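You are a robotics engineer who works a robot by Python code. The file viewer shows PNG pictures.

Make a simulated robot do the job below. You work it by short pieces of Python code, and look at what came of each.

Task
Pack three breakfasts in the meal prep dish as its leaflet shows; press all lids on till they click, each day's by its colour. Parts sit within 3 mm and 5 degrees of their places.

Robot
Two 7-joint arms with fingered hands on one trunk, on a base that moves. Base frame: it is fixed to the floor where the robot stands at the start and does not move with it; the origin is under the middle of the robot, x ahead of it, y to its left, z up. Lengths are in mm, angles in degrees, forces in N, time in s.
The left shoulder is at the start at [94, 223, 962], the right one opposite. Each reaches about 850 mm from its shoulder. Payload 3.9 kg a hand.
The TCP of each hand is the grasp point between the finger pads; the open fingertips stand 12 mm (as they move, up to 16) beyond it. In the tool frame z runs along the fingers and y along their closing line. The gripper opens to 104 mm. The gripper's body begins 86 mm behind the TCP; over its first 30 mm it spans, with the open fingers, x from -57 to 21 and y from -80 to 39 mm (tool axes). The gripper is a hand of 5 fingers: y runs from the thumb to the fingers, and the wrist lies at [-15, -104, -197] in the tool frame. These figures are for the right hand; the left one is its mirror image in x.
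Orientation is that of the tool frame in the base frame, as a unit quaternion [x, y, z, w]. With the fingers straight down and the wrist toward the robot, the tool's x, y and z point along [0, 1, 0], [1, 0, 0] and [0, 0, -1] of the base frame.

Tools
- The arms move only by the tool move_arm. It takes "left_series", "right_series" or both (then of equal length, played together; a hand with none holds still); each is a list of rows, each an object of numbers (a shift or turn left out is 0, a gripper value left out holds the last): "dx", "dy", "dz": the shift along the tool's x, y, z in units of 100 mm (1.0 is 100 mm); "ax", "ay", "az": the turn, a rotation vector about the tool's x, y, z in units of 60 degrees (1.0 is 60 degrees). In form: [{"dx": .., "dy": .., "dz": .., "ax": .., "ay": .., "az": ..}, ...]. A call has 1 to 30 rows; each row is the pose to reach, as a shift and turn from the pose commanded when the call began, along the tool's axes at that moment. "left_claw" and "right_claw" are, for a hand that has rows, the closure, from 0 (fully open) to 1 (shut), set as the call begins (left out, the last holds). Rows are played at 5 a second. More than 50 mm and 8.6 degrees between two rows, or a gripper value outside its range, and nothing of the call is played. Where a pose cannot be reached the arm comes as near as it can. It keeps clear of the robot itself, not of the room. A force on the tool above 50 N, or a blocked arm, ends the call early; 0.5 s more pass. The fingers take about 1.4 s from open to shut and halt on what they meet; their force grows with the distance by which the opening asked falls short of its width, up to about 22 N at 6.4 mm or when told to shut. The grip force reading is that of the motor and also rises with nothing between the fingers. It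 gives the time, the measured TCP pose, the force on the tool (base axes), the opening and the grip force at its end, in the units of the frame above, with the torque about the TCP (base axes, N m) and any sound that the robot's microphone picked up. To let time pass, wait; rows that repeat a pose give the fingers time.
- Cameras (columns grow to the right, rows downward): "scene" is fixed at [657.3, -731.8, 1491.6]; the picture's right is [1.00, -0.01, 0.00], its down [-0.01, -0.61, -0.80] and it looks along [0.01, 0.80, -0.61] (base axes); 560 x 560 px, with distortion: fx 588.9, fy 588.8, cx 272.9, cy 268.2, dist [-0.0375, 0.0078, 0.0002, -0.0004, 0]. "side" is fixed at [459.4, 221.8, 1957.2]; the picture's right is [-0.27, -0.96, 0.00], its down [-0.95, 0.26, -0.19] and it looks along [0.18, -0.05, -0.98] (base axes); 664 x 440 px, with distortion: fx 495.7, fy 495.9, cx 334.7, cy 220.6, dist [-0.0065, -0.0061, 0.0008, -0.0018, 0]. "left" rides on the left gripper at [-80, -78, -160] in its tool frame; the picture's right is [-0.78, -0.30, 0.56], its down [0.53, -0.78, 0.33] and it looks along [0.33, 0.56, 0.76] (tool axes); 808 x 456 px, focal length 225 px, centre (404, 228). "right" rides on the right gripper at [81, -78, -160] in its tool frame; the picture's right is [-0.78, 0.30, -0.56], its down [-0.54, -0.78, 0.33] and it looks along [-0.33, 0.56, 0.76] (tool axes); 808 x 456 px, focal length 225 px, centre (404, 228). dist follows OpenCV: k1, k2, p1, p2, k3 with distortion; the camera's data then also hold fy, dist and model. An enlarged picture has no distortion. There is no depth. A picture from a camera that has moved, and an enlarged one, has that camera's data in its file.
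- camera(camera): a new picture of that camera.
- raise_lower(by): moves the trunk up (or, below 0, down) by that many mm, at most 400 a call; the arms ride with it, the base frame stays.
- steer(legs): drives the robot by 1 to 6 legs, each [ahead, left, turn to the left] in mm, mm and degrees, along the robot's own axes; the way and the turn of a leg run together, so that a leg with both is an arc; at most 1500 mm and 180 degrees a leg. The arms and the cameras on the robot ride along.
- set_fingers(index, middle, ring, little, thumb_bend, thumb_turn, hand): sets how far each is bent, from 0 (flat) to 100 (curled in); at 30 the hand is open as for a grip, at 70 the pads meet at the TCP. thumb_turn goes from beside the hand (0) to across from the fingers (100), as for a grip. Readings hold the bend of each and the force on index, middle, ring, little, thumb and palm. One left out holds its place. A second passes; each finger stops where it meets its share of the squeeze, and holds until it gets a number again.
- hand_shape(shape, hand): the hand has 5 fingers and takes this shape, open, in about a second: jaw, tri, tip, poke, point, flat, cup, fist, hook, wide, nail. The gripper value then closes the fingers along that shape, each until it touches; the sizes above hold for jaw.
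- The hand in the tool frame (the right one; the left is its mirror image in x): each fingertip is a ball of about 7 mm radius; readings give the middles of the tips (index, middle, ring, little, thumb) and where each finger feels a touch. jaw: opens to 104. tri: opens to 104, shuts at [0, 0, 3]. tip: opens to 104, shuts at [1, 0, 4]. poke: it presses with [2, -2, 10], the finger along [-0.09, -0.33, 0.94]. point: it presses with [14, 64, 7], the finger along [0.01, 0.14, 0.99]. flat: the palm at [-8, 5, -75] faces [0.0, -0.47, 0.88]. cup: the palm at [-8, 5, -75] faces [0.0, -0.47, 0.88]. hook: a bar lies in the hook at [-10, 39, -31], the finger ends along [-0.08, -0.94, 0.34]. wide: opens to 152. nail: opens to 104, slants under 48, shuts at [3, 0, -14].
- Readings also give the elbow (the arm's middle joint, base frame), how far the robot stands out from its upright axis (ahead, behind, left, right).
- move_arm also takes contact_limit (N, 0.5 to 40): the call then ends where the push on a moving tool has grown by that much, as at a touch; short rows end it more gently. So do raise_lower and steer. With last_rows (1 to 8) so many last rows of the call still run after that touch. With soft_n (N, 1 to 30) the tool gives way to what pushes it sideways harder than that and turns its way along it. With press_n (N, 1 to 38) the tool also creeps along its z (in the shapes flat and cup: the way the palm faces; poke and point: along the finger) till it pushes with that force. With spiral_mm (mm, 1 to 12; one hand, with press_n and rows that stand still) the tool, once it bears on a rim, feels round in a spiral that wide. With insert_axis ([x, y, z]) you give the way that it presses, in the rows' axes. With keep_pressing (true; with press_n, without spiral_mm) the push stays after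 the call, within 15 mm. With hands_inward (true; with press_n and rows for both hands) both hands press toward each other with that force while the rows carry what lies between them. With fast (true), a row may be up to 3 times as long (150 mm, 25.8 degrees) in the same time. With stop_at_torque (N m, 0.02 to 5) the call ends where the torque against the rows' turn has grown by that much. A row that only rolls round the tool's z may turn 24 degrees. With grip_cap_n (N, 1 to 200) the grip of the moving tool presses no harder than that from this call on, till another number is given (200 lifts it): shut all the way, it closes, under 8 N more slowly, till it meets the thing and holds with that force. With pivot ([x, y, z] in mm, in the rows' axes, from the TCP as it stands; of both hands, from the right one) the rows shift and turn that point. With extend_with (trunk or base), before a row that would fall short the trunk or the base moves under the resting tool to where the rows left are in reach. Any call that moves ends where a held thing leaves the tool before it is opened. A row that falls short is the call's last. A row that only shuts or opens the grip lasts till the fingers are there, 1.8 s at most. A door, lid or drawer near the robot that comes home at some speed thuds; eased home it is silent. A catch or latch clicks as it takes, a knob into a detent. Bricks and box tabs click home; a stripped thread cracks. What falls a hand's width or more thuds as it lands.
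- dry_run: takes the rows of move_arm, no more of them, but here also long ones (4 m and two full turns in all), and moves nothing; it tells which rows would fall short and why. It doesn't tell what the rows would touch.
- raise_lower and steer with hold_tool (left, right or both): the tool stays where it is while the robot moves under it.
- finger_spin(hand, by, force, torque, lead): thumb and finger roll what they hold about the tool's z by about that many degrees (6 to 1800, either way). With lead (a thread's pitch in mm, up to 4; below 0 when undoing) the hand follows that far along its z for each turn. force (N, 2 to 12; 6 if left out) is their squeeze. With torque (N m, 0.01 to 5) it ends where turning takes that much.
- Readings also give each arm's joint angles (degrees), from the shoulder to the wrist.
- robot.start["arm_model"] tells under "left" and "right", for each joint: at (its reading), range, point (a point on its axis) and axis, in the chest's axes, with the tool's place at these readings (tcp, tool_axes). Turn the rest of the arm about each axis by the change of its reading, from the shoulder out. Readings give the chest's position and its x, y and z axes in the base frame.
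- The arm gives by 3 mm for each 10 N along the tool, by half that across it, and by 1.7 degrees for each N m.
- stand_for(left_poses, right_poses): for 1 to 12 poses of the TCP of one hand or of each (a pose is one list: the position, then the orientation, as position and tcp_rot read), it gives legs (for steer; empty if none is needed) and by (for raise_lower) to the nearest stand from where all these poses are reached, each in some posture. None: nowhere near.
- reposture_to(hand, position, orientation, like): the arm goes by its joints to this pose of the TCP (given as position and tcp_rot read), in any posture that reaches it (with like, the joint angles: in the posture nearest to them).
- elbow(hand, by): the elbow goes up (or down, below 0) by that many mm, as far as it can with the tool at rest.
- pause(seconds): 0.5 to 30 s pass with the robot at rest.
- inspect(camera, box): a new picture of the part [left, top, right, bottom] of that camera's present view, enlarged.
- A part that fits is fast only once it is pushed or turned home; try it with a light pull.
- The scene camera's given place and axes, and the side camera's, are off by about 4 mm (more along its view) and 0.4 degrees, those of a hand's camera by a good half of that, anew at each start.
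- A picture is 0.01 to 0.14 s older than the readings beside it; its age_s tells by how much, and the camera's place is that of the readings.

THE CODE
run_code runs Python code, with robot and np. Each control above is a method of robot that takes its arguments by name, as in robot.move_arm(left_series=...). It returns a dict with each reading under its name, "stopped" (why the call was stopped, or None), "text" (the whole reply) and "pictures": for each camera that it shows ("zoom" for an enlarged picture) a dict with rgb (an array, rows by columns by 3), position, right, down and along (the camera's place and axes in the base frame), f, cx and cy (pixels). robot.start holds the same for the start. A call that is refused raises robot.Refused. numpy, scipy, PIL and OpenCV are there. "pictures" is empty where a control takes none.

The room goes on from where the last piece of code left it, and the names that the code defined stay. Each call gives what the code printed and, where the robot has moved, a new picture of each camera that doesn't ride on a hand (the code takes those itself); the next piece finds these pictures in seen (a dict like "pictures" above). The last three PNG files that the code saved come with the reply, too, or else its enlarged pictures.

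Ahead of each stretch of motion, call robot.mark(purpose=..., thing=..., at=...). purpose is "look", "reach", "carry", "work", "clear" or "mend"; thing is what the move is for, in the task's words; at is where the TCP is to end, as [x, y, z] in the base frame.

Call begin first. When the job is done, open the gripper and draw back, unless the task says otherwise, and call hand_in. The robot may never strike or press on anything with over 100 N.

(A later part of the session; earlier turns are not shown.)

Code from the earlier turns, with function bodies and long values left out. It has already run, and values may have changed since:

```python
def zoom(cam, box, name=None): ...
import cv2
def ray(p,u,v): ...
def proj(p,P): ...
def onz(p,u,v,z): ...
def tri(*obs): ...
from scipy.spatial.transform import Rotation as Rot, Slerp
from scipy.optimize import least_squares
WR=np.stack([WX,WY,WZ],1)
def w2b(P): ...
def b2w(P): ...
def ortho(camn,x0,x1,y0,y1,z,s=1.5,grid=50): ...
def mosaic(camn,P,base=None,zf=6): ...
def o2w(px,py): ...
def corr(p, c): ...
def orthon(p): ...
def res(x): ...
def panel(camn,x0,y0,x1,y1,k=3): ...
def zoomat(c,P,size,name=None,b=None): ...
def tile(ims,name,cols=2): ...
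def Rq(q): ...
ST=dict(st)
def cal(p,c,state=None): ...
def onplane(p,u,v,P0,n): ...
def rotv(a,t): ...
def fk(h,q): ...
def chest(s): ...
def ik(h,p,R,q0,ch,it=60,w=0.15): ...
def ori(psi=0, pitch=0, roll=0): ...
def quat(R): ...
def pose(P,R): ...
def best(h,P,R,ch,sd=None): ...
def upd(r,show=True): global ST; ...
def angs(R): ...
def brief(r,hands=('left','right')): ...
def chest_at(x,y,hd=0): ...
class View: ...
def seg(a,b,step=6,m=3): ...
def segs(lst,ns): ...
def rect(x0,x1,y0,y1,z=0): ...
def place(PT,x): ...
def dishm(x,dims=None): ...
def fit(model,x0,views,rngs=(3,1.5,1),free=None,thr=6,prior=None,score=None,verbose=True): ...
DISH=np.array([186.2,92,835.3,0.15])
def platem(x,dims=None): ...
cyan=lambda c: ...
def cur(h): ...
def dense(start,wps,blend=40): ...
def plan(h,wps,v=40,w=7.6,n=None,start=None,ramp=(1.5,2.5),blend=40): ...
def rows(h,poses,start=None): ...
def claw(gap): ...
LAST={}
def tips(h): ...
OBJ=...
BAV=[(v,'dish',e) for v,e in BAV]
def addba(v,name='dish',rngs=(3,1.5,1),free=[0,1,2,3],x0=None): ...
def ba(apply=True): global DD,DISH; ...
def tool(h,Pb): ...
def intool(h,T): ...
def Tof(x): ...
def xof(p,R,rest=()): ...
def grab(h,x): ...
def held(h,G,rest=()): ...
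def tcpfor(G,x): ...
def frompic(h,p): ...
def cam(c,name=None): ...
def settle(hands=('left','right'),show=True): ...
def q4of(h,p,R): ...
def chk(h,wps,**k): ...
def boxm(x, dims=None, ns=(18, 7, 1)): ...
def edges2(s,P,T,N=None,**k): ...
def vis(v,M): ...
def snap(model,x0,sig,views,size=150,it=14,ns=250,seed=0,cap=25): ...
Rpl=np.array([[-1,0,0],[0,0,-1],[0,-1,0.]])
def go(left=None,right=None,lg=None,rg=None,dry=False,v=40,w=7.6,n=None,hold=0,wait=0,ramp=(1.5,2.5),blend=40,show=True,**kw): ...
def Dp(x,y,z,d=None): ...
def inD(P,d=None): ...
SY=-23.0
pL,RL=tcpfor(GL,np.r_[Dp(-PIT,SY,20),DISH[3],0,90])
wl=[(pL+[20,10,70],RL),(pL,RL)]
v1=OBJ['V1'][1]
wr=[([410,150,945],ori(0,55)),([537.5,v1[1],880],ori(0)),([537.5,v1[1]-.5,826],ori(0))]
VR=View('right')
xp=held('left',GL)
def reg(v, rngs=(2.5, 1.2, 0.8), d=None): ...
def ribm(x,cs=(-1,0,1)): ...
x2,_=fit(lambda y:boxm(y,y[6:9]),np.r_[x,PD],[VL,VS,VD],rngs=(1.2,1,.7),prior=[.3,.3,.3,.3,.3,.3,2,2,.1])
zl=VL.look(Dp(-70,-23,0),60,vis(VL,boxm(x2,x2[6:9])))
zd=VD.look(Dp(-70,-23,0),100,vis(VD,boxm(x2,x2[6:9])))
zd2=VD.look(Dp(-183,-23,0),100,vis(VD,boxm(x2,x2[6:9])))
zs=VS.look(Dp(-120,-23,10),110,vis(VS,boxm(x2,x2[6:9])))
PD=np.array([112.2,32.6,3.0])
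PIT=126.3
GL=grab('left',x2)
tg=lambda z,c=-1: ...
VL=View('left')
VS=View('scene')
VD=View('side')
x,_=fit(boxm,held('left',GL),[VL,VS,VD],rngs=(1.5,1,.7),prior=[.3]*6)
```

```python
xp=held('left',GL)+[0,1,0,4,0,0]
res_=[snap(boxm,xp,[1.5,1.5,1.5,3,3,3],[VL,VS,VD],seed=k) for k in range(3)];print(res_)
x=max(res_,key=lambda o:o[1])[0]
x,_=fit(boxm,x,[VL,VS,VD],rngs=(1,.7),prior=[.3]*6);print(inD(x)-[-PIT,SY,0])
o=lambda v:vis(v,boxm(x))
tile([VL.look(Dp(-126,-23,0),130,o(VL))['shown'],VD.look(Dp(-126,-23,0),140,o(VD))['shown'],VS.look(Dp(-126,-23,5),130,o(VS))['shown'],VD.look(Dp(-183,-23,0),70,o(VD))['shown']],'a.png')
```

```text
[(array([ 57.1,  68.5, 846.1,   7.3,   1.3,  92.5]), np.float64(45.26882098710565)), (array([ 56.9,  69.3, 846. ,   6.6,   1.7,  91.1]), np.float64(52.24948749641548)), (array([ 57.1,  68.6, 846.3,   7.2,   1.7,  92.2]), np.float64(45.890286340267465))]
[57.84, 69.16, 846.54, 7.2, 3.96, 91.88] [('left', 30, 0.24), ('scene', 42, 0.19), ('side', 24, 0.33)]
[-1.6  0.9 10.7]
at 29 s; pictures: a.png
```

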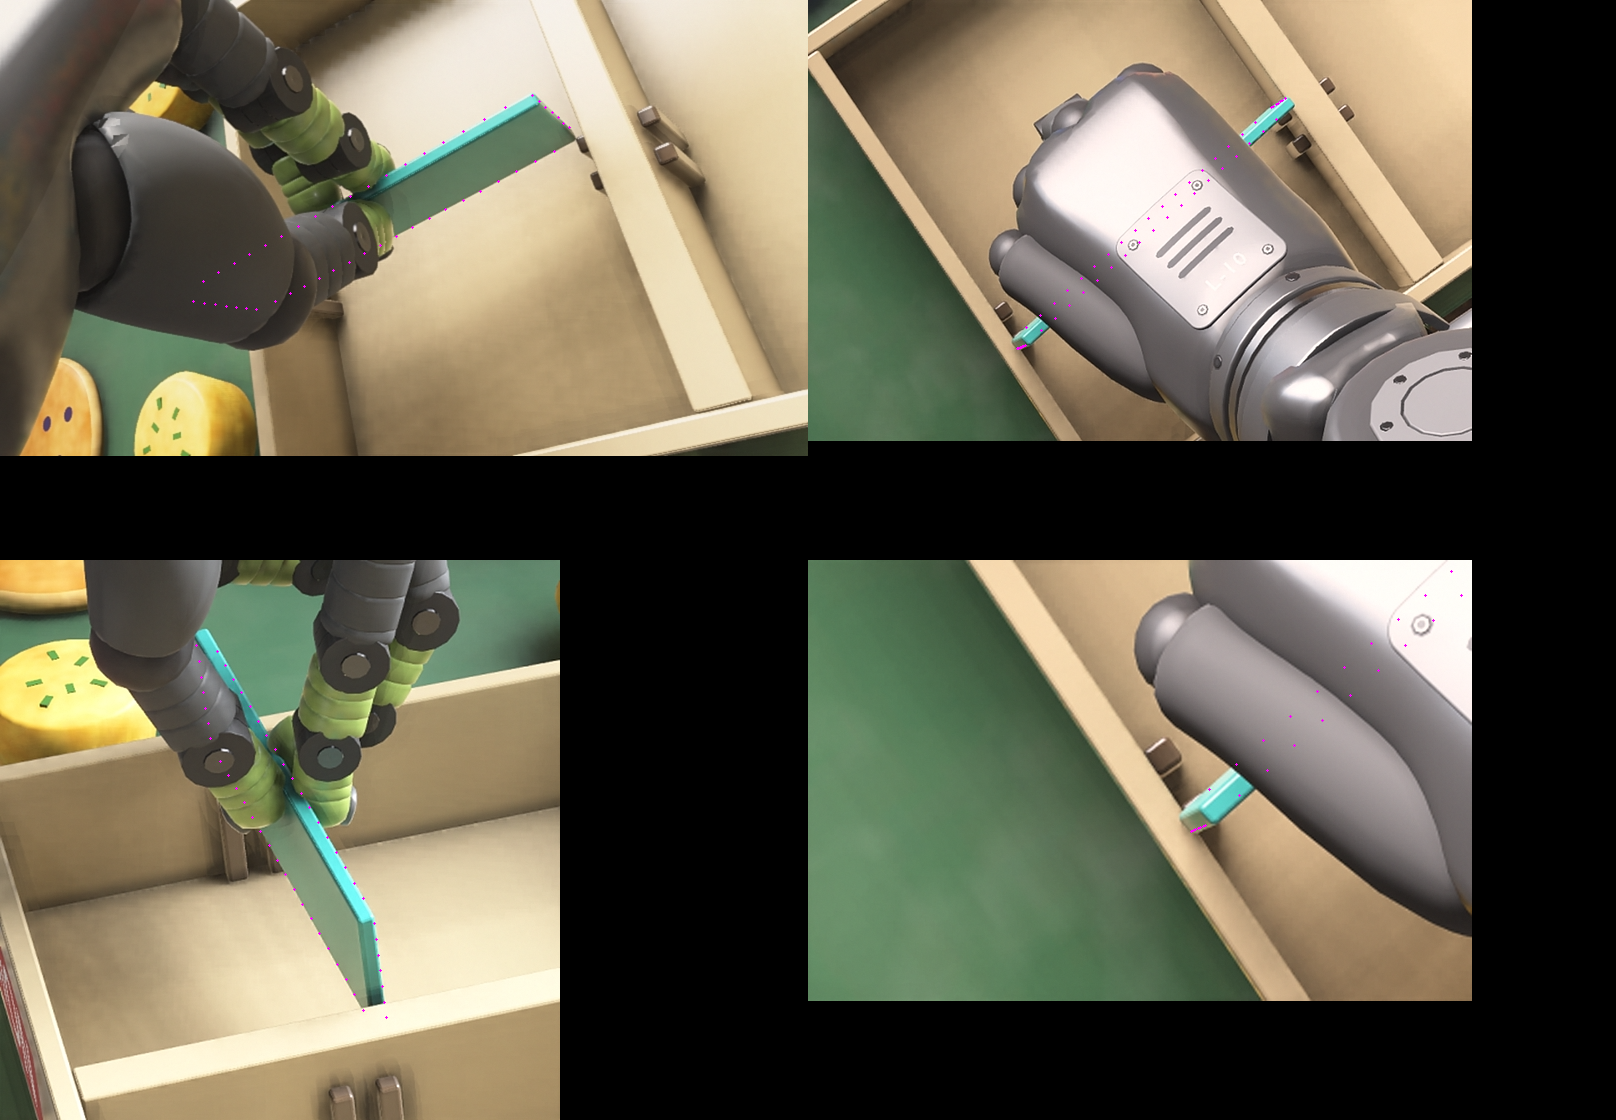

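```python
x,_=fit(boxm,x+[0.5,0,0,0,1.5,0],[VL,VS,VD],rngs=(1.2,1,.7,.7),prior=[.1]*6);print(inD(x)-[-PIT,SY,0])
GL=grab('left',x);print(GL[0],Rot.from_matrix(Rpl.T@GL[1]).as_euler('ZYX',degrees=True))
robot.mark(purpose='mend',thing="divider over Monday's slot",at=list(w2b(tg(18.5)[0])))
p,R=cur('left')
go(left=[(p+[0,0,3],R),tg(18.5)],v=6,w=3)
settle(['left'])
def measplate(c,views,G=None,sig=[1,1,1,2,2,2],name='a.png'):
    xp=held('left',G or GL)
    x,s=snap(boxm,xp,sig,views,size=130)
    x,_=fit(boxm,x,views,rngs=(1,.7),prior=[.2]*6);print('pred',inD(xp)-[c*PIT,SY,0],xp[3:],'meas',inD(x)-[c*PIT,SY,0],x[3:]-[DISH[3],0,0],round(s))
    tile([v.look(x[:3],125,vis(v,boxm(x)))['shown'] for v in views],name,cols=len(views) if len(views)<4 else 2)
    return x
VL=View('left');VS=View('scene');VD=View('side');reg(VL)
x=measplate(-1,[VL,VS,VD])
```

```text
[58.24, 68.86, 847.87, 7.41, 5.15, 91.61] [('left', 30, 0.11), ('scene', 44, 0.17), ('side', 24, 0.23)]
[-1.2  0.6 12.1]
[ 0.4 -3.6 15.5] [-1.6 -0.7 -0.7]
t 30.7 stopped: None {}
  left [ 60.5  71.2 870.4] [ 0.7  0.4 -1.5] F [0.3 0.1 0. ] gap 0.0 grip 15.5 ff [9.8, 6.6, 0.0, 0.0, 16.5, 0.0] q [  89   42 -104  132   38  -82   99]
  >> ['left_touch: [[-8.5, -2.2, 4.2], [7.9, -1.8, 0.9], -, -, [-0.5, -6.3, 3.4]]']
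  settled left [ 61.1  71.9 870.2] [ 0.7  0.4 -1.4]
reg left [-0.4 -0.5  0.1] [-0.01, 0.03, -0.01] 147 0.11
[59.91, 68.16, 854.23, -0.45, -1.43, 90.09] [('left', 31, 0.18), ('scene', 44, 0.22), ('side', 30, 0.1)]
pred [ 1.6  0.1 18.9] [-0.   0.2 89.7] meas [ 0.5 -0.1 18.4] [-0.6 -1.4 90.1] 67
at 31 s; pictures: scene, side
```

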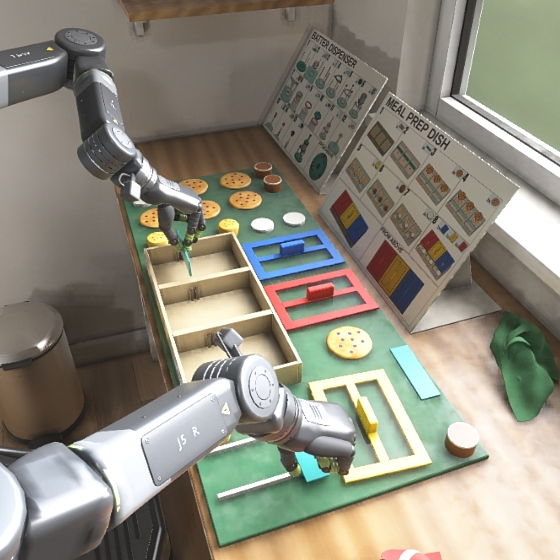

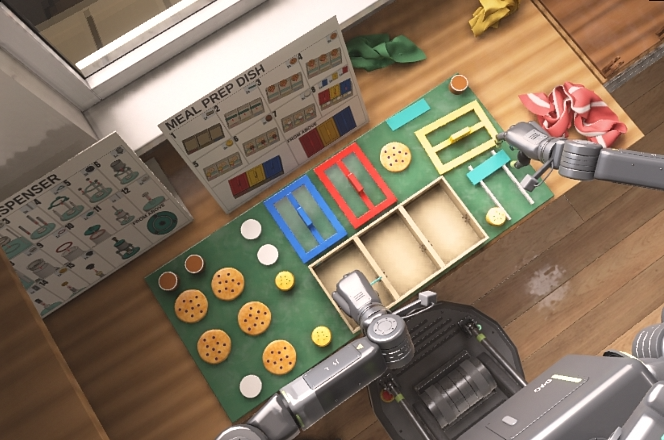

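```python
GL=grab('left',x)
tg=lambda z,c=-1,dx=0,dy=0:tcpfor(GL,np.r_[Dp(c*PIT+dx,SY+dy,z),DISH[3],0,90])
robot.mark(purpose='work',thing="divider into Monday's slot",at=list(w2b(tg(-23.7)[0])))
go(left=[tg(18,-1,.2)+(1,),tg(-25.5,-1,.2)],v=6,w=1,contact_limit=3)
settle(['left'])
print(inD(held('left',GL))-[-PIT,SY,0])
VL=View('left');VS=View('scene');reg(VL)
x=held('left',GL)
tile([VL.look(Dp(-90,-23,-15),100,vis(VL,boxm(x)))['shown'],VS.look(Dp(-126,-23,-10),120,vis(VS,boxm(x)))['shown']],'b.png')
```

```text
t 33.7 stopped: stopped in row 11 (left hand): the force on the tool changed by as much as was asked; the commanded pose now lies on the row's line, as far along as the tool got {}
  left [ 60.1  70.4 828.8] [1.2 0.4 0.2] F [-0.4  0.3 -0.1] gap 0.0 grip 14.8 ff [9.5, 6.8, 0.0, 0.0, 16.0, 0.0] q [  84   39 -108  129   32  -82  101]
  >> ['left_touch: [[-7.7, -1.6, 4.0], [9.1, -2.7, 2.1], -, -, [0.2, -6.5, 2.9]]', "stopped in row 11 (left hand): the force on the tool changed by as much as was asked; the commanded pose now lies on the row's line, as far along as the tool got"]
  settled left [ 59.9  72.4 828.6] [1.1 0.4 0.1]
[ -1.1   0.4 -23.1]
reg left [-0.   0.6 -0.6] [0.04, 0.05, 0.03] 85 0.12
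at 34 s; pictures: scene, side, b.png
```

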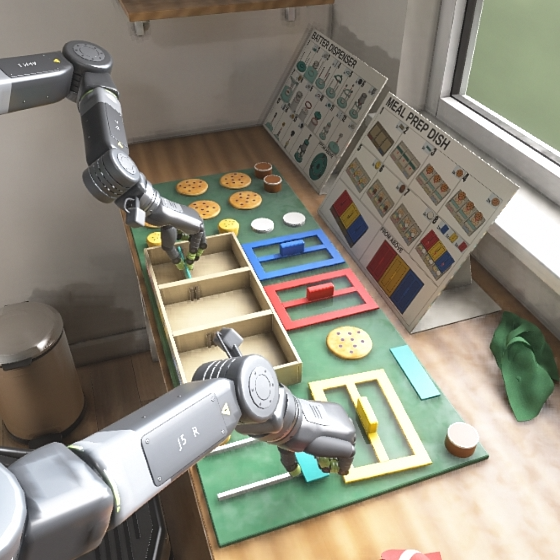

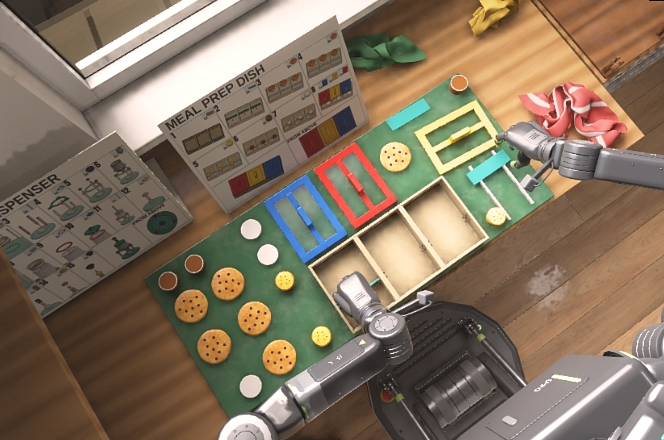

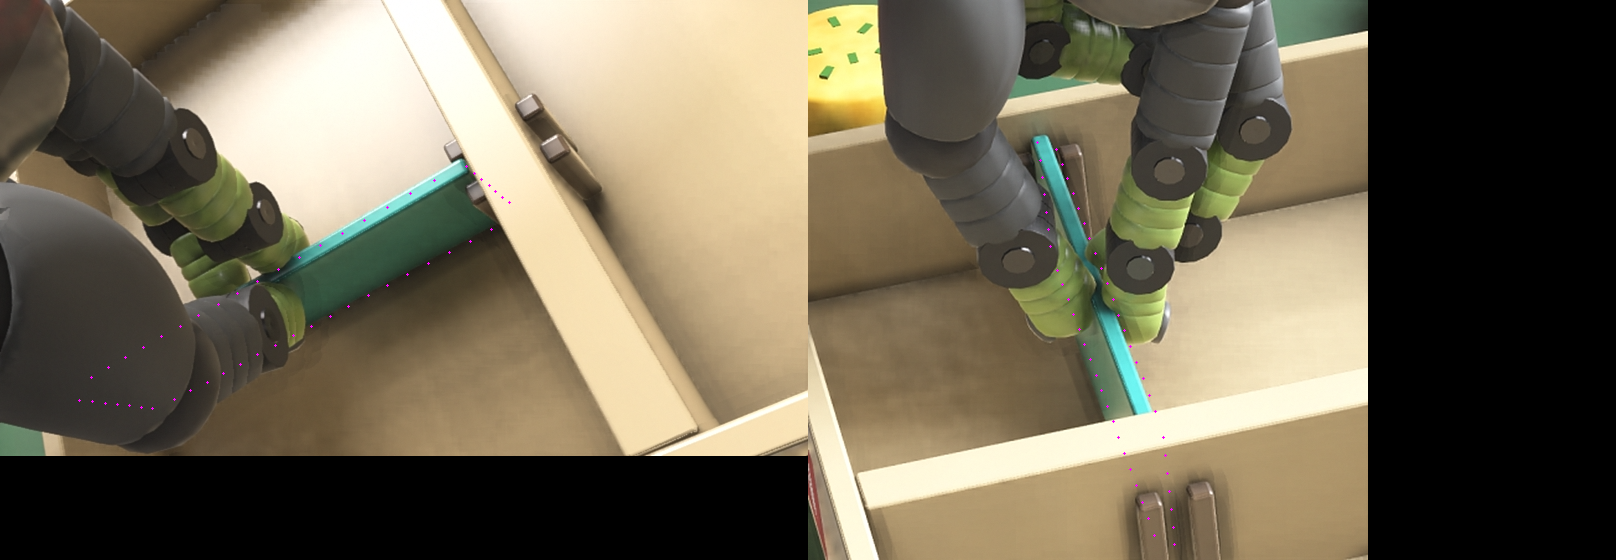

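```python
robot.mark(purpose='work',thing="press Monday's divider home",at=list(ST['left_position']))
r=go(left=[],n=4,press_n=7)
robot.mark(purpose='reach',thing='second divider on the rails',at=list(w2b([537.5,137.3,804])))
go(right=[([537.3,137.2,804.3],ori(0))],rg=38,v=10,contact_limit=4)
go(right=[],rg=0,n=1,grip_cap_n=16)
settle()
VR=View('right');VD=View('side');VS=View('scene')
x,_=fit(boxm,[491.5,139,802.5,0,0,0],[VR,VD,VS],rngs=(2.5,1.2,.8))
GR=grab('right',x);print(GR[0],Rot.from_matrix(GR[1]).as_euler('ZYX',degrees=True))
tile([VR.look(intool('right',[30,0,-5]),110,vis(VR,boxm(x)))['shown'],VS.look(Dp(-126,-23,-10),120)['shown']],'a.png')
```

```text
t 34.6 stopped: None {}
  left [ 61.   70.3 826.8] [1.2 0.6 0.1] F [-0.9  0.2  7.9] gap 0.0 grip 14.8 ff [6.9, 8.8, 0.0, 0.0, 16.2, 0.1] q [  84   39 -108  129   31  -82  101]
  >> ['left_mean force: [-0.27, 1.42, 6.31]', 'left_touch: [[-8.9, -0.8, 3.7], [9.6, -1.5, 1.8], -, -, [0.1, -4.7, 2.9]]']
t 36.2 stopped: None {}
  right [537.5 137.8 802.8] [ 0.   0.2 -0. ] F [0.6 0.3 0.3] gap 36.5 grip 0.1 ff [0.0, 0.0, 0.1, 0.0, 0.1, 0.0] q [  82   75 -105  110   43  -42   59]
t 37.5 stopped: None {}
  right [537.4 138.  803.2] [ 0.   0.2 -0. ] F [0.2 0.  0.8] gap 26.7 grip 15.8 ff [14.8, 0.1, 0.1, 0.1, 14.9, 0.1] q [  82   75 -105  110   43  -42   59]
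  >> ['right_mean force: [-0.09, -0.01, 0.39]', 'right_touch: [[0.5, 16.9, 3.5], -, -, -, [1.1, -16.0, 2.4]]']
  settled left [ 60.1  71.6 829. ] [1.2 0.6 0.2]
  settled right [535.8 137.5 804.4] [ 0.1 -0.   0.1]
[491.71, 139.35, 800.97, 0.4, -0.53, -3.85] [('right', 42, 0.06), ('side', 50, 0.09), ('scene', 26, 0.42)]
[44.1  1.9  3.5] [179.7   0.6 176.2]
at 38 s; pictures: scene, side, a.png
```

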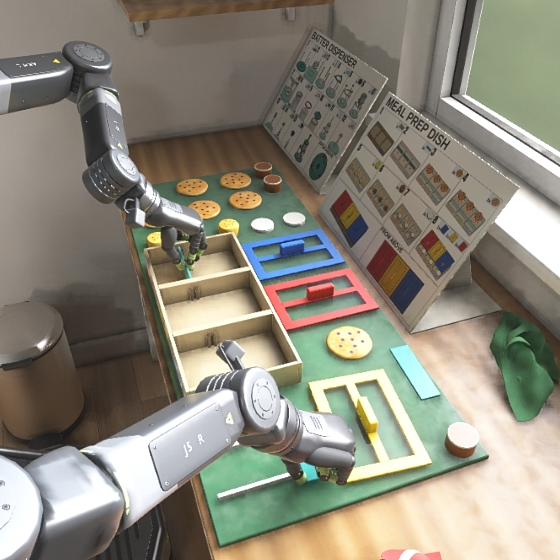

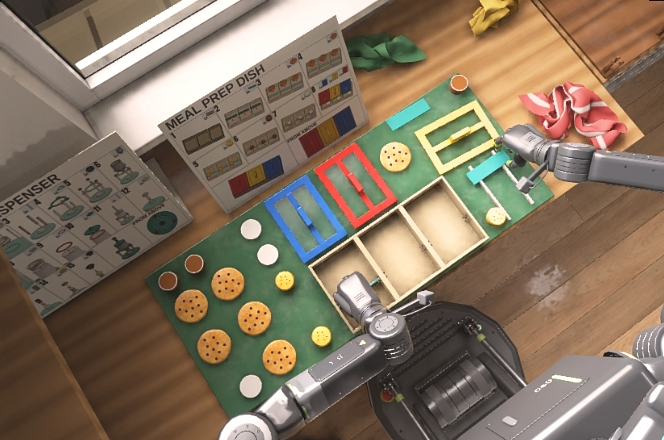

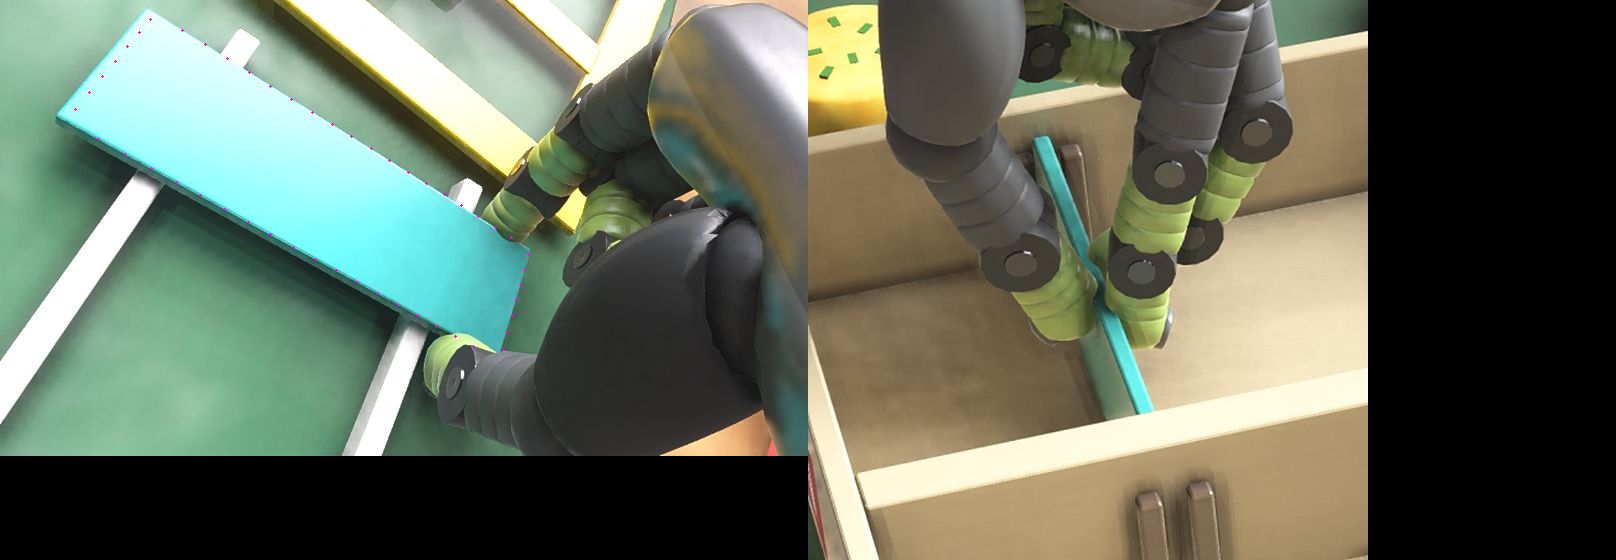

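```python
HO=np.array([225,130,968,0,0,90])
pH,RH=np.array([270.5,128,968]),ori(4,90,0)
p,R=cur('right');pl,Rl=cur('left')
wr=[(p+[0,0,50],R),([400,140,945],ori(0,55)),(pH,RH)]
wl=[(pl+[0,0,70],Rl),([110,110,1005],ori(0)),([224,128,1012],ori(0))]
chk('right',wr);chk('left',wl)
robot.mark(purpose='carry',thing='second divider, upright to the left hand',at=list(w2b(pH)))
go(left=wl,right=wr,lg=26,wait=1)
settle()
def views4():
    global VL,VR,VS,VD
    VR=View('right');VL=View('left');VS=View('scene');VD=View('side')
def bestsnap(model,xp,sig,views,k=3,**kw):
    rs=[snap(model,xp,sig,views,seed=i,**kw) for i in range(k)];print([round(r[1]) for r in rs])
    return max(rs,key=lambda o:o[1])[0]
views4()
xp=held('right',GR);xp[3]-=3;print(xp)
x=bestsnap(boxm,xp,[2,3,2,4,3,4],[VR,VL,VS,VD])
x,_=fit(boxm,x,[VR,VL,VS,VD],rngs=(1,.7))
def show(x,views,size=130,model=None,name='a.png',scale=.75):
    model=model or boxm;M=model(x)
    tile([cv2.resize(v.look(M[0].mean(0),size,vis(v,M))['shown'],None,fx=scale,fy=scale,interpolation=cv2.INTER_AREA) for v in views],name)
show(x,[VR,VL,VS,VD])
```

```text
right [(111, 33), (114, 30), (119, 25), (124, 20), (128, 16), (131, 12), (134, 10), (135, 9), (135, 9), (134, 10), (131, 13), (128, 16), (123, 21), (118, 26), (114, 26), (113, 26)] [ 45  39 -93 113 -88 -89 108] elbow [ 585.1 -122.3  948.2]
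left [(129, 15), (131, 13), (131, 13), (129, 15), (125, 19), (120, 24), (114, 25), (109, 25), (105, 25), (104, 25)] [105  11 -91 104  64 -90  93] elbow [ -93.9   14.1 1216.1]
t 43.0 stopped: None {}
  left [ 224.1  128.6 1008.2] [ 0.2  0.1 -0.1] F [-1.3 -0.3  0.1] gap 26.6 grip 0.0 ff [0.0, 0.1, 0.0, 0.0, 0.0, 0.1] q [104  11 -90 104  63 -91  93]
  right [271.7 131.1 966.4] [ 3.8 89.9  0. ] F [0.1 0.2 0. ] gap 27.5 grip 16.0 ff [14.7, 0.0, 0.0, 0.0, 15.0, 0.0] q [  55   38 -106  114  -82  -98  108]
  >> ['right_touch: [[0.9, 17.2, 4.5], -, -, -, [1.3, -15.6, 3.5]]']
  settled left [ 224.8  129.7 1008.6] [ 0.1  0.2 -0.1]
  settled right [271.6 130.9 967.4] [ 4.  89.7 -0.1]
[227.3 131.4 969.2   0.3  -0.4  85.9]
[92, 94, 92]
[224.72, 132.79, 967.69, 1.47, -0.77, 88.51] [('right', 42, 0.11), ('left', 28, 0.35), ('scene', 42, 0.24), ('side', 29, 0.14)]
at 43 s; pictures: scene, side, a.png
```

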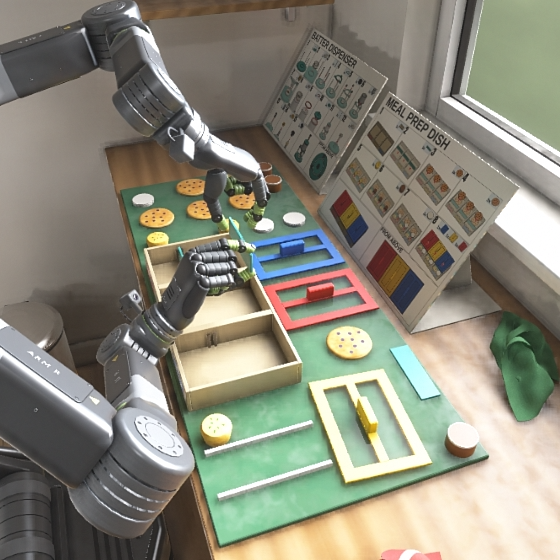

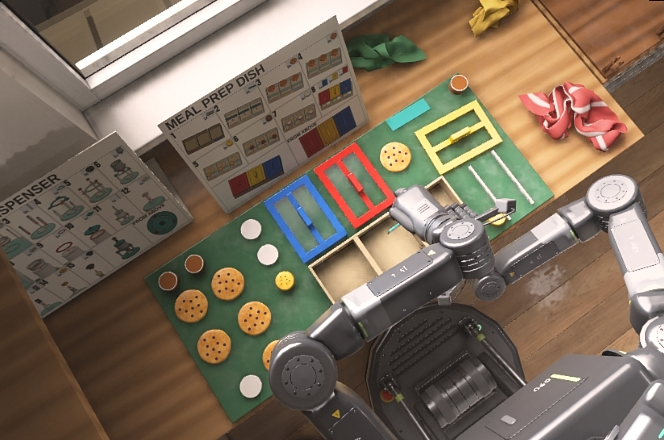

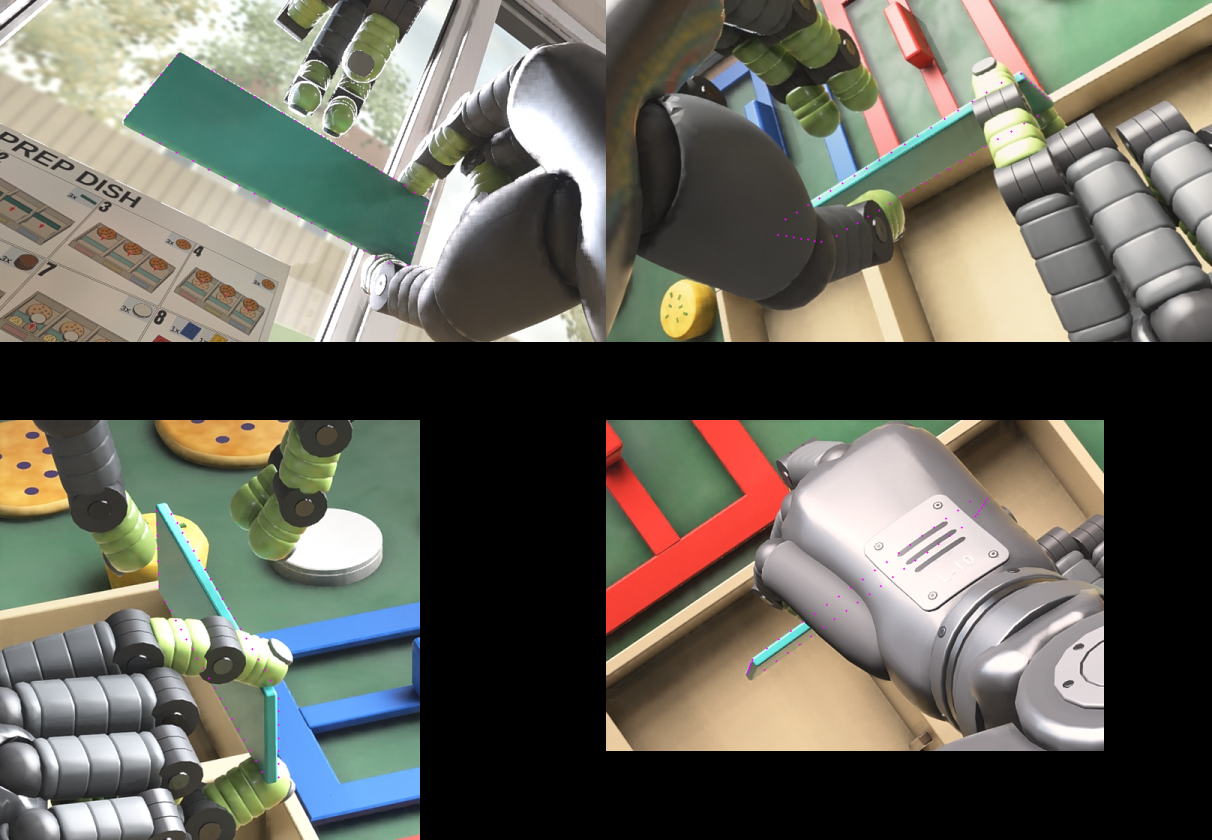

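```python
GLn=(np.array([0,-3.,12.5]),Rpl)
def handover(x):
    global GL
    pL,RL=tcpfor(GLn,x);print(pL,angs(RL))
    robot.mark(purpose='reach',thing='upright divider in the right hand',at=list(w2b(pL)))
    r=go(left=[(pL,RL)],v=10,contact_limit=4)
    assert not r['stopped']
    r=go(left=[],lg=0,n=1,grip_cap_n=15)
    f=r['left_finger forces'];assert f[4]>8 and f[0]+f[1]>8 and r['left_touch'][4] is not None
    p,R=cur('right')
    robot.mark(purpose='clear',thing='divider, now in the left hand',at=list(w2b(p+[25,-25,0])))
    go(right=[(p+[25,-25,0],R)],rg=43,wait=2,v=20)
    settle();views4()
    t=ST['left_touch'];print(t)
    xp=held('left',(np.array([0,(t[0][1]+t[1][1])/4+t[4][1]/2+.5,14]),Rpl));xp[3]-=np.degrees((t[1][1]-t[0][1])/17);print(xp)
    x=bestsnap(boxm,xp,[1.5,1.5,2,3,3,4],[VR,VL,VS,VD])
    x,_=fit(boxm,x,[VR,VL,VS,VD],rngs=(1,.7));show(x,[VR,VL,VS,VD])
    GL=grab('left',x);print(GL[0],Rot.from_matrix(Rpl.T@GL[1]).as_euler('ZYX',degrees=True))
    return x
x=handover(x)
```

```text
[224.5 136.1 980.1] [ 1.5 -1.5 -0.8]
t 44.6 stopped: None {}
  left [223.3 134.1 979.6] [ 1.6 -1.5 -1.2] F [-0.4 -0.3 -0.1] gap 26.6 grip 0.0 ff [0.0, 0.1, 0.1, 0.1, 0.0, 0.1] q [101  11 -92 103  61 -89  94]
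t 46.3 stopped: None {}
  left [223.4 133.8 979.7] [ 1.6 -1.5 -1.2] F [ 0.6 -1.  -0.3] gap 1.6 grip 15.3 ff [6.0, 7.1, 0.0, 0.0, 13.5, 0.0] q [101  11 -92 103  61 -89  94]
  >> ['left_mean force: [-0.03, -0.19, 0.06]', 'left_touch: [[-7.1, -0.1, 4.4], [8.7, 0.1, 2.6], -, -, [0.1, -4.4, 2.0]]']
t 49.4 stopped: None {}
  right [296.7 104.9 965.3] [ 3.8 89.9  0. ] F [-0.   0.2 -0.3] gap 42.8 grip 0.1 ff [0.0, 0.0, 0.0, 0.0, 0.1, 0.1] q [  51   43 -105  118  -87  -97  109]
  settled left [223.7 133.8 979.1] [ 1.7 -1.6 -1.1]
  settled right [296.3 106.6 967.7] [ 4.  89.6  0. ]
[[-6.8, -0.1, 3.7], [10.5, 0.4, 2.7], None, None, [-0.2, -4.5, 3.4]]
[224.  131.7 965.2  -0.   -1.1  88.4]
[85, 84, 71]
[223.76, 132.68, 967.76, 2.84, -1.86, 85.72] [('right', 50, 0.08), ('left', 14, 0.38), ('scene', 42, 0.13), ('side', 27, 0.12)]
[ 0.2 -0.8 11.4] [ 0.8  1.1 -2.6]
at 49 s; pictures: scene, side, a.png
```

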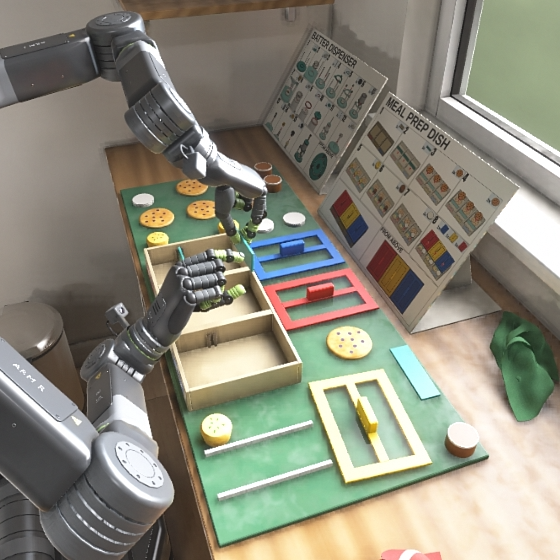

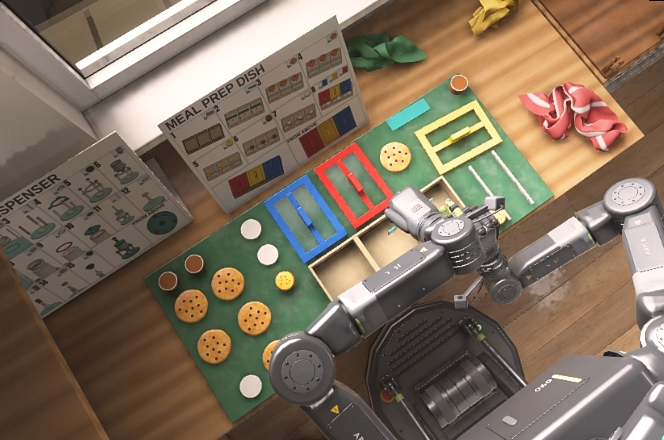

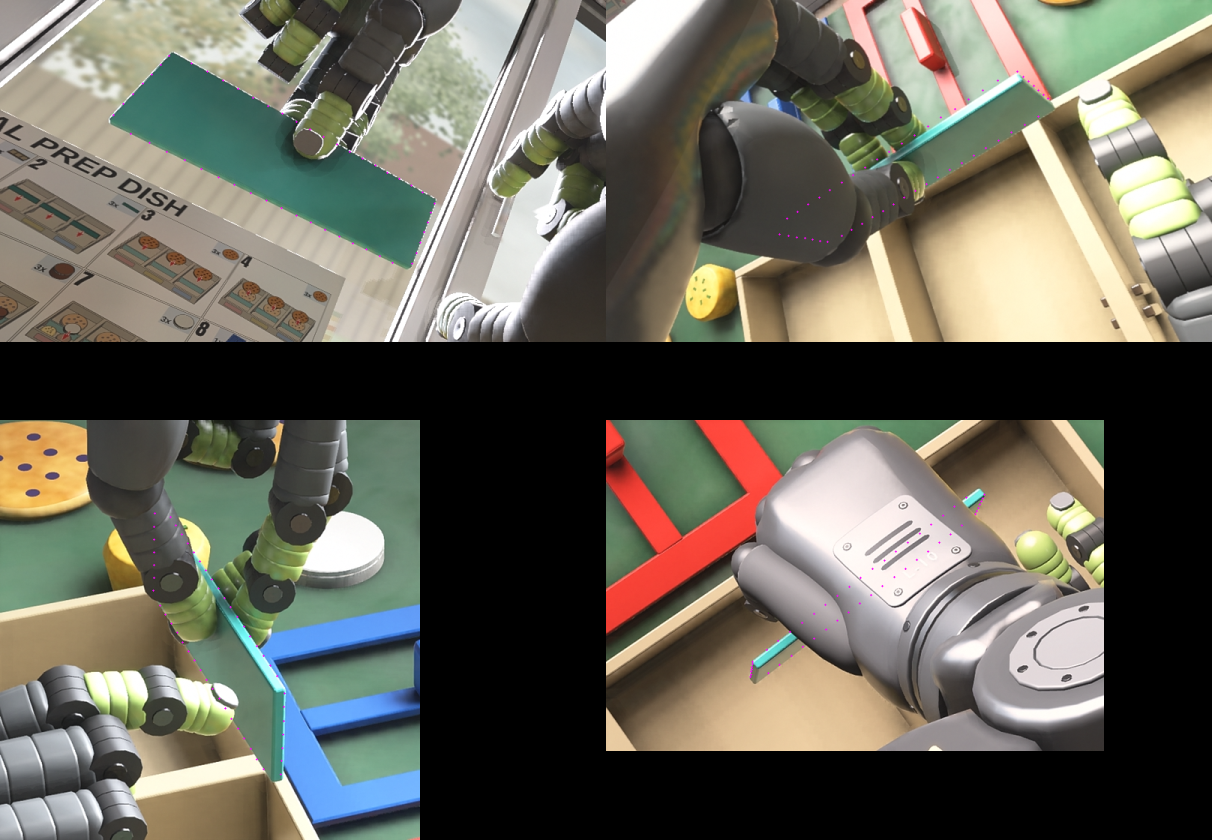

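```python
v3=OBJ['V3'][1];a3=np.radians(v3[3]);g3=np.array([v3[0]+43*np.cos(a3),v3[1]+43*np.sin(a3)])
robot.mark(purpose='reach',thing='third divider on the mat',at=list(w2b([*g3,820])))
upd(robot.hand_shape(shape='nail',hand='right'),False);print(ST['right_fingertips'])
settle(show=False)
pL,RL=tg(20,0,0.5)
wl=[(pL+[5,15,60],RL),(pL,RL)]
wr=[([400,190,950],ori(0,55)),([*g3,880],ori(v3[3])),([*g3,820],ori(v3[3]))]
chk('left',wl);chk('right',wr)
robot.mark(purpose='carry',thing="divider to Tuesday's slot",at=list(w2b(pL)))
go(left=wl,right=wr,rg=42)
settle();views4();print(ST['right_fingertips'])
addba(VL);addba(VR,'V3');reg(VL)
def measplate(c,views,G=None,sig=[1,1,1,2,2,2],name='a.png'):
    xp=held('left',G or GL)
    x=bestsnap(boxm,xp,sig,views,k=2,size=130)
    x,_=fit(boxm,x,views,rngs=(1,.7),prior=[.2]*6);print('pred',inD(xp)-[c*PIT,SY,0],xp[3:],'meas',inD(x)-[c*PIT,SY,0],x[3:]-[DISH[3],0,0])
    show(x,views,125,name=name)
    return x
x=measplate(0,[VL,VS,VD])
zr=VR.look(intool('right',[10,0,5]),100,tips('right')[[0,4]]);zd=VD.look(intool('right',[10,0,5]),110,tips('right')[[0,4]])
tile([zr['shown'],zd['shown']],'b.png')
```

```text
[[0.1, 56.8, 3.0], [-9.5, -3.6, -46.4], [-24.7, -6.7, -54.7], [-36.2, -8.0, -61.3], [0.9, -57.8, 1.8]]
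left [(106, 26), (112, 26), (118, 25), (119, 24), (120, 24), (120, 24)] [  91   14 -106  120   42  -90  110] elbow [-114.5   19.1 1133.2]
right [(119, 21), (122, 22), (125, 19), (127, 17), (127, 17), (125, 19), (122, 22), (117, 27), (110, 34), (102, 42), (93, 51), (81, 56), (68, 56), (60, 56), (58, 56), (57, 55)] [ 80  35 -90  57  63 -45  37] elbow [ 566.5  -24.9 1086. ]
t 54.0 stopped: None {}
  left [184.7  68.8 868.7] [-1.1  2.6  0.9] F [-0.2 -1.2  0.5] gap 0.1 grip 15.3 ff [8.2, 6.6, 0.0, 0.0, 14.6, 0.0] q [  91   15 -106  120   42  -90  110]
  right [459.3 356.  821.2] [-2.9  0.4  0. ] F [-0.5 -0.3  1.4] gap 41.5 grip 0.1 ff [0.1, 0.0, 0.0, 0.1, 0.0, 0.0] q [  85   36 -102   60   67  -41   42]
  >> ['left_touch: [[-8.4, 0.4, 4.1], [9.8, -0.7, 4.5], -, -, [0.3, -3.7, 2.9]]']
  settled left [185.1  70.1 868.2] [-1.1  2.6  0.8]
  settled right [458.7 356.9 821.4] [-2.6  0.3  0.1]
[[0.8, 27.5, -14.6], [-9.5, -3.6, -46.4], [-25.5, -6.5, -55.3], [-36.9, -7.6, -62.7], [0.5, -28.8, -15.0]]
[185.67, 92.06, 835.78, 0.19, 378.86, 180.36, 5.77] [('left', 167, 0.18)]
[415.72, 362.08, 791.98, 0.17, 0.0, 0.0, 112.25, 32.6] [('right', 20, 0.01)]
reg left [ 0.2 -0.6  0. ] [0.05, 0.04, -0.04] 166 0.11
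[46, 48]
[184.81, 68.95, 853.99, 0.05, -1.31, 88.58] [('left', 31, 0.18), ('scene', 28, 0.18), ('side', 29, 0.31)]
pred [-0.9  1.3 21. ] [ 0.  -0.1 89.9] meas [-0.9  0.5 18.2] [-0.1 -1.3 88.6]
at 54 s; pictures: scene, side, a.png, b.png
```

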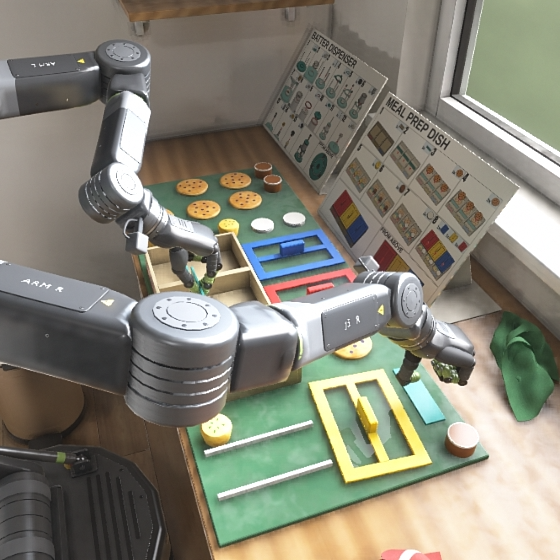

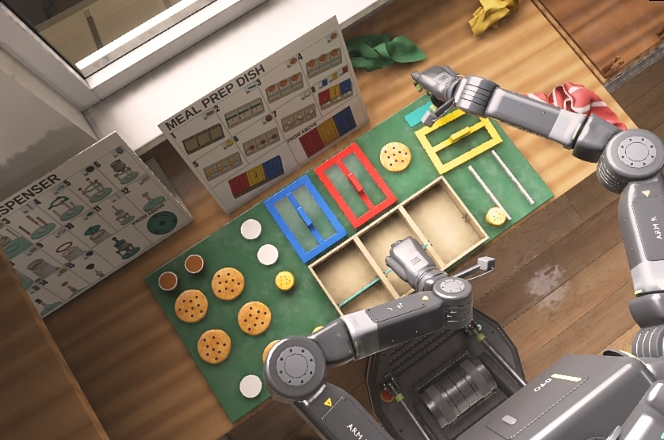

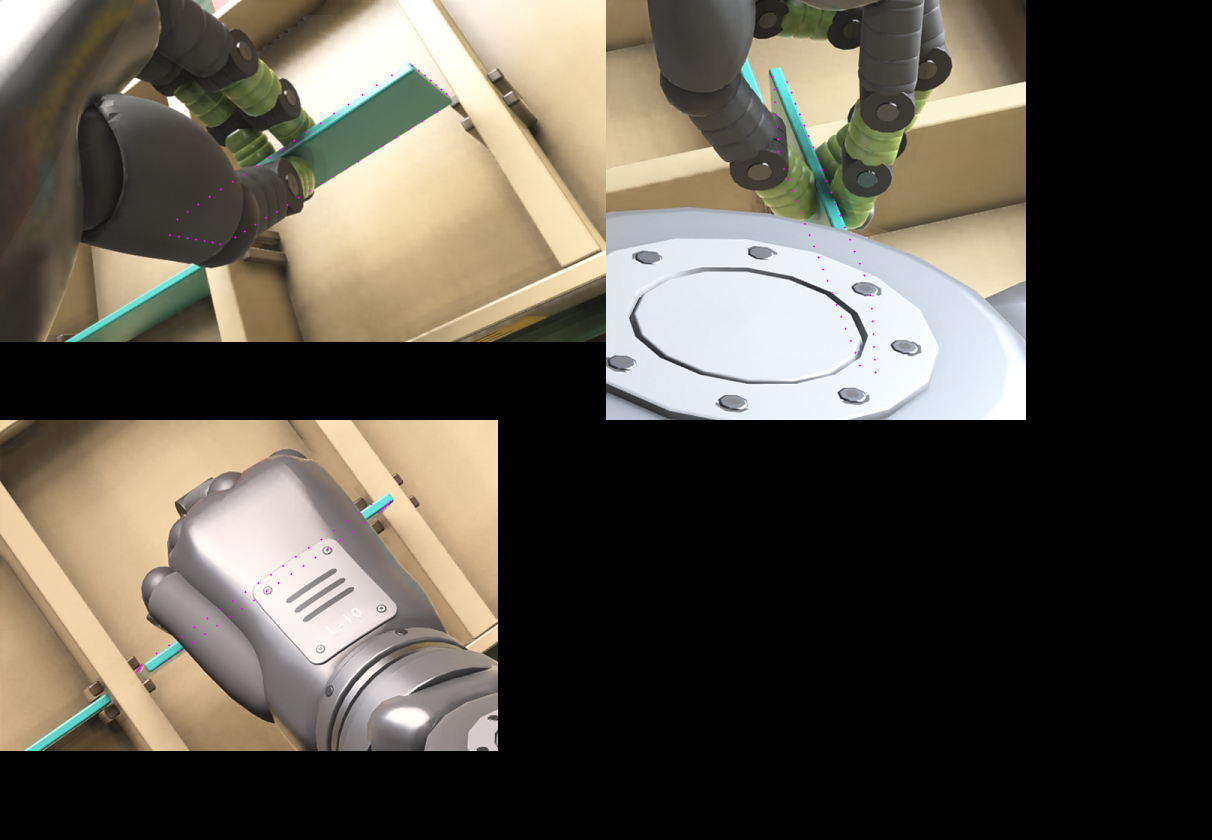

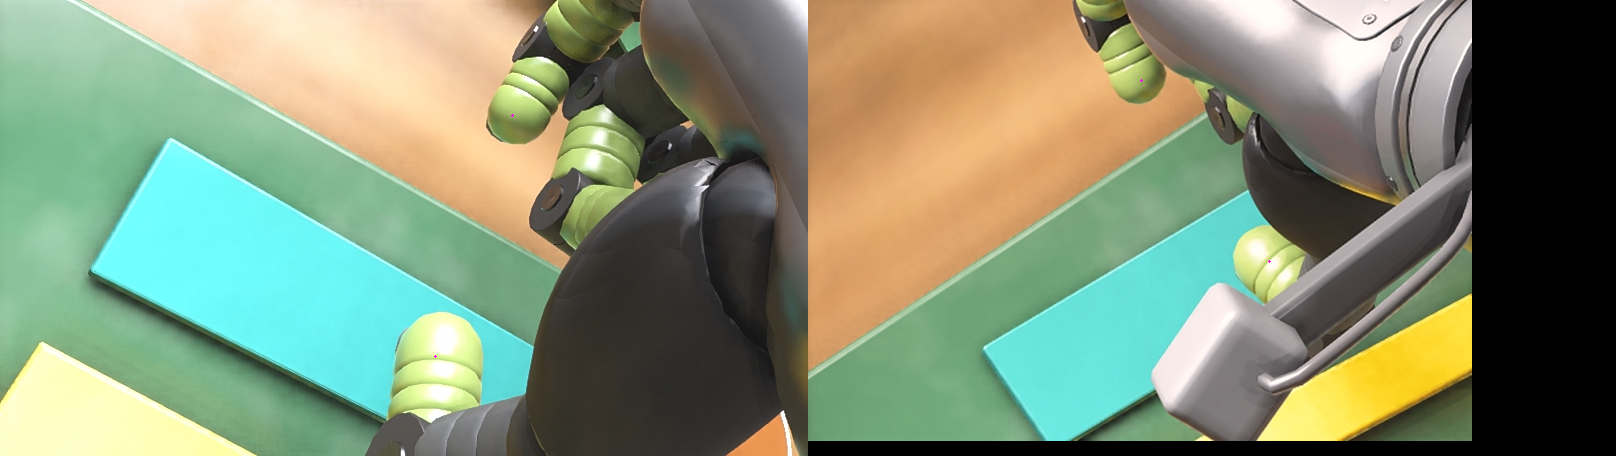

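```python
BAV.pop()
for p in[(170,139),(90,271)]: print(b2w(onz(zr,*p,793.3)))
print(b2w(onz(zd,175,348,793.3)))
im=VS.ortho(250,620,150,410,793,k=2);im2=VD.ortho(250,620,150,410,793,k=2)
tile([im,im2],'a.png')
print([ (np.round(p).tolist()) for p,R in LAST['right']])
```

```text
[401.7 360.1 793.3]
[399.9 327.5 793.3]
[401.1 360.8 793.3]
[[304.0, 113.0, 966.0], [324.0, 129.0, 963.0], [345.0, 146.0, 959.0], [367.0, 163.0, 956.0], [386.0, 181.0, 951.0], [401.0, 201.0, 945.0], [411.0, 222.0, 937.0], [418.0, 243.0, 928.0], [425.0, 265.0, 919.0], [433.0, 287.0, 909.0], [440.0, 309.0, 900.0], [447.0, 330.0, 891.0], [453.0, 346.0, 879.0], [457.0, 358.0, 851.0], [457.0, 358.0, 828.0], [457.0, 358.0, 820.0]]
at 54 s; pictures: a.png
```

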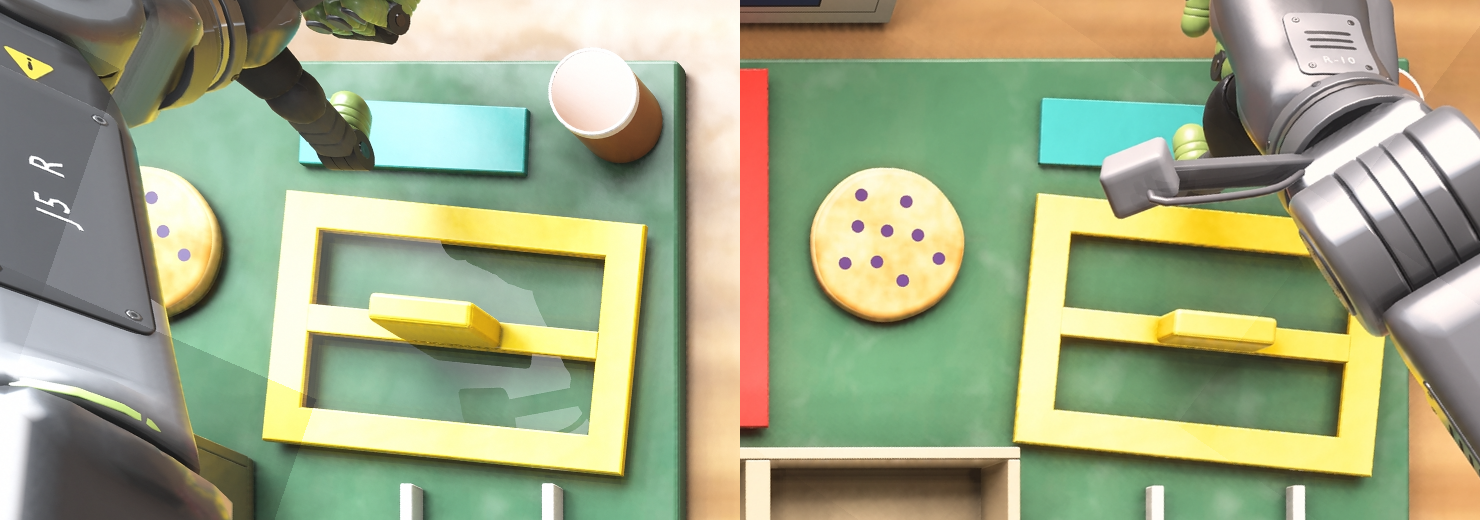

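```python
V3n,_=fit(boxm,[456.9,341.7,791.8,-2.5,0,0],[VR,VS,VD],free=[0,1,2,3],rngs=(2,1.2,.8))
zr=VR.look(intool('right',[0,-5,-25]),95,tips('right'));zs=VS.look(intool('right',[-10,-5,-25]),120,tips('right'));zl=VL.look(intool('right',[0,-5,-25]),130,tips('right'));zd=VD.look(intool('right',[0,-5,-25]),130,tips('right'))
tile([zr['shown'],zs['shown'],zl['shown'],zd['shown']],'a.png')
```

```text
[456.91, 341.98, 792.29, -2.29, 0.0, 0.0] [('right', 42, 0.22), ('scene', 35, 0.09), ('side', 28, 0.29)]
at 54 s; pictures: a.png
```

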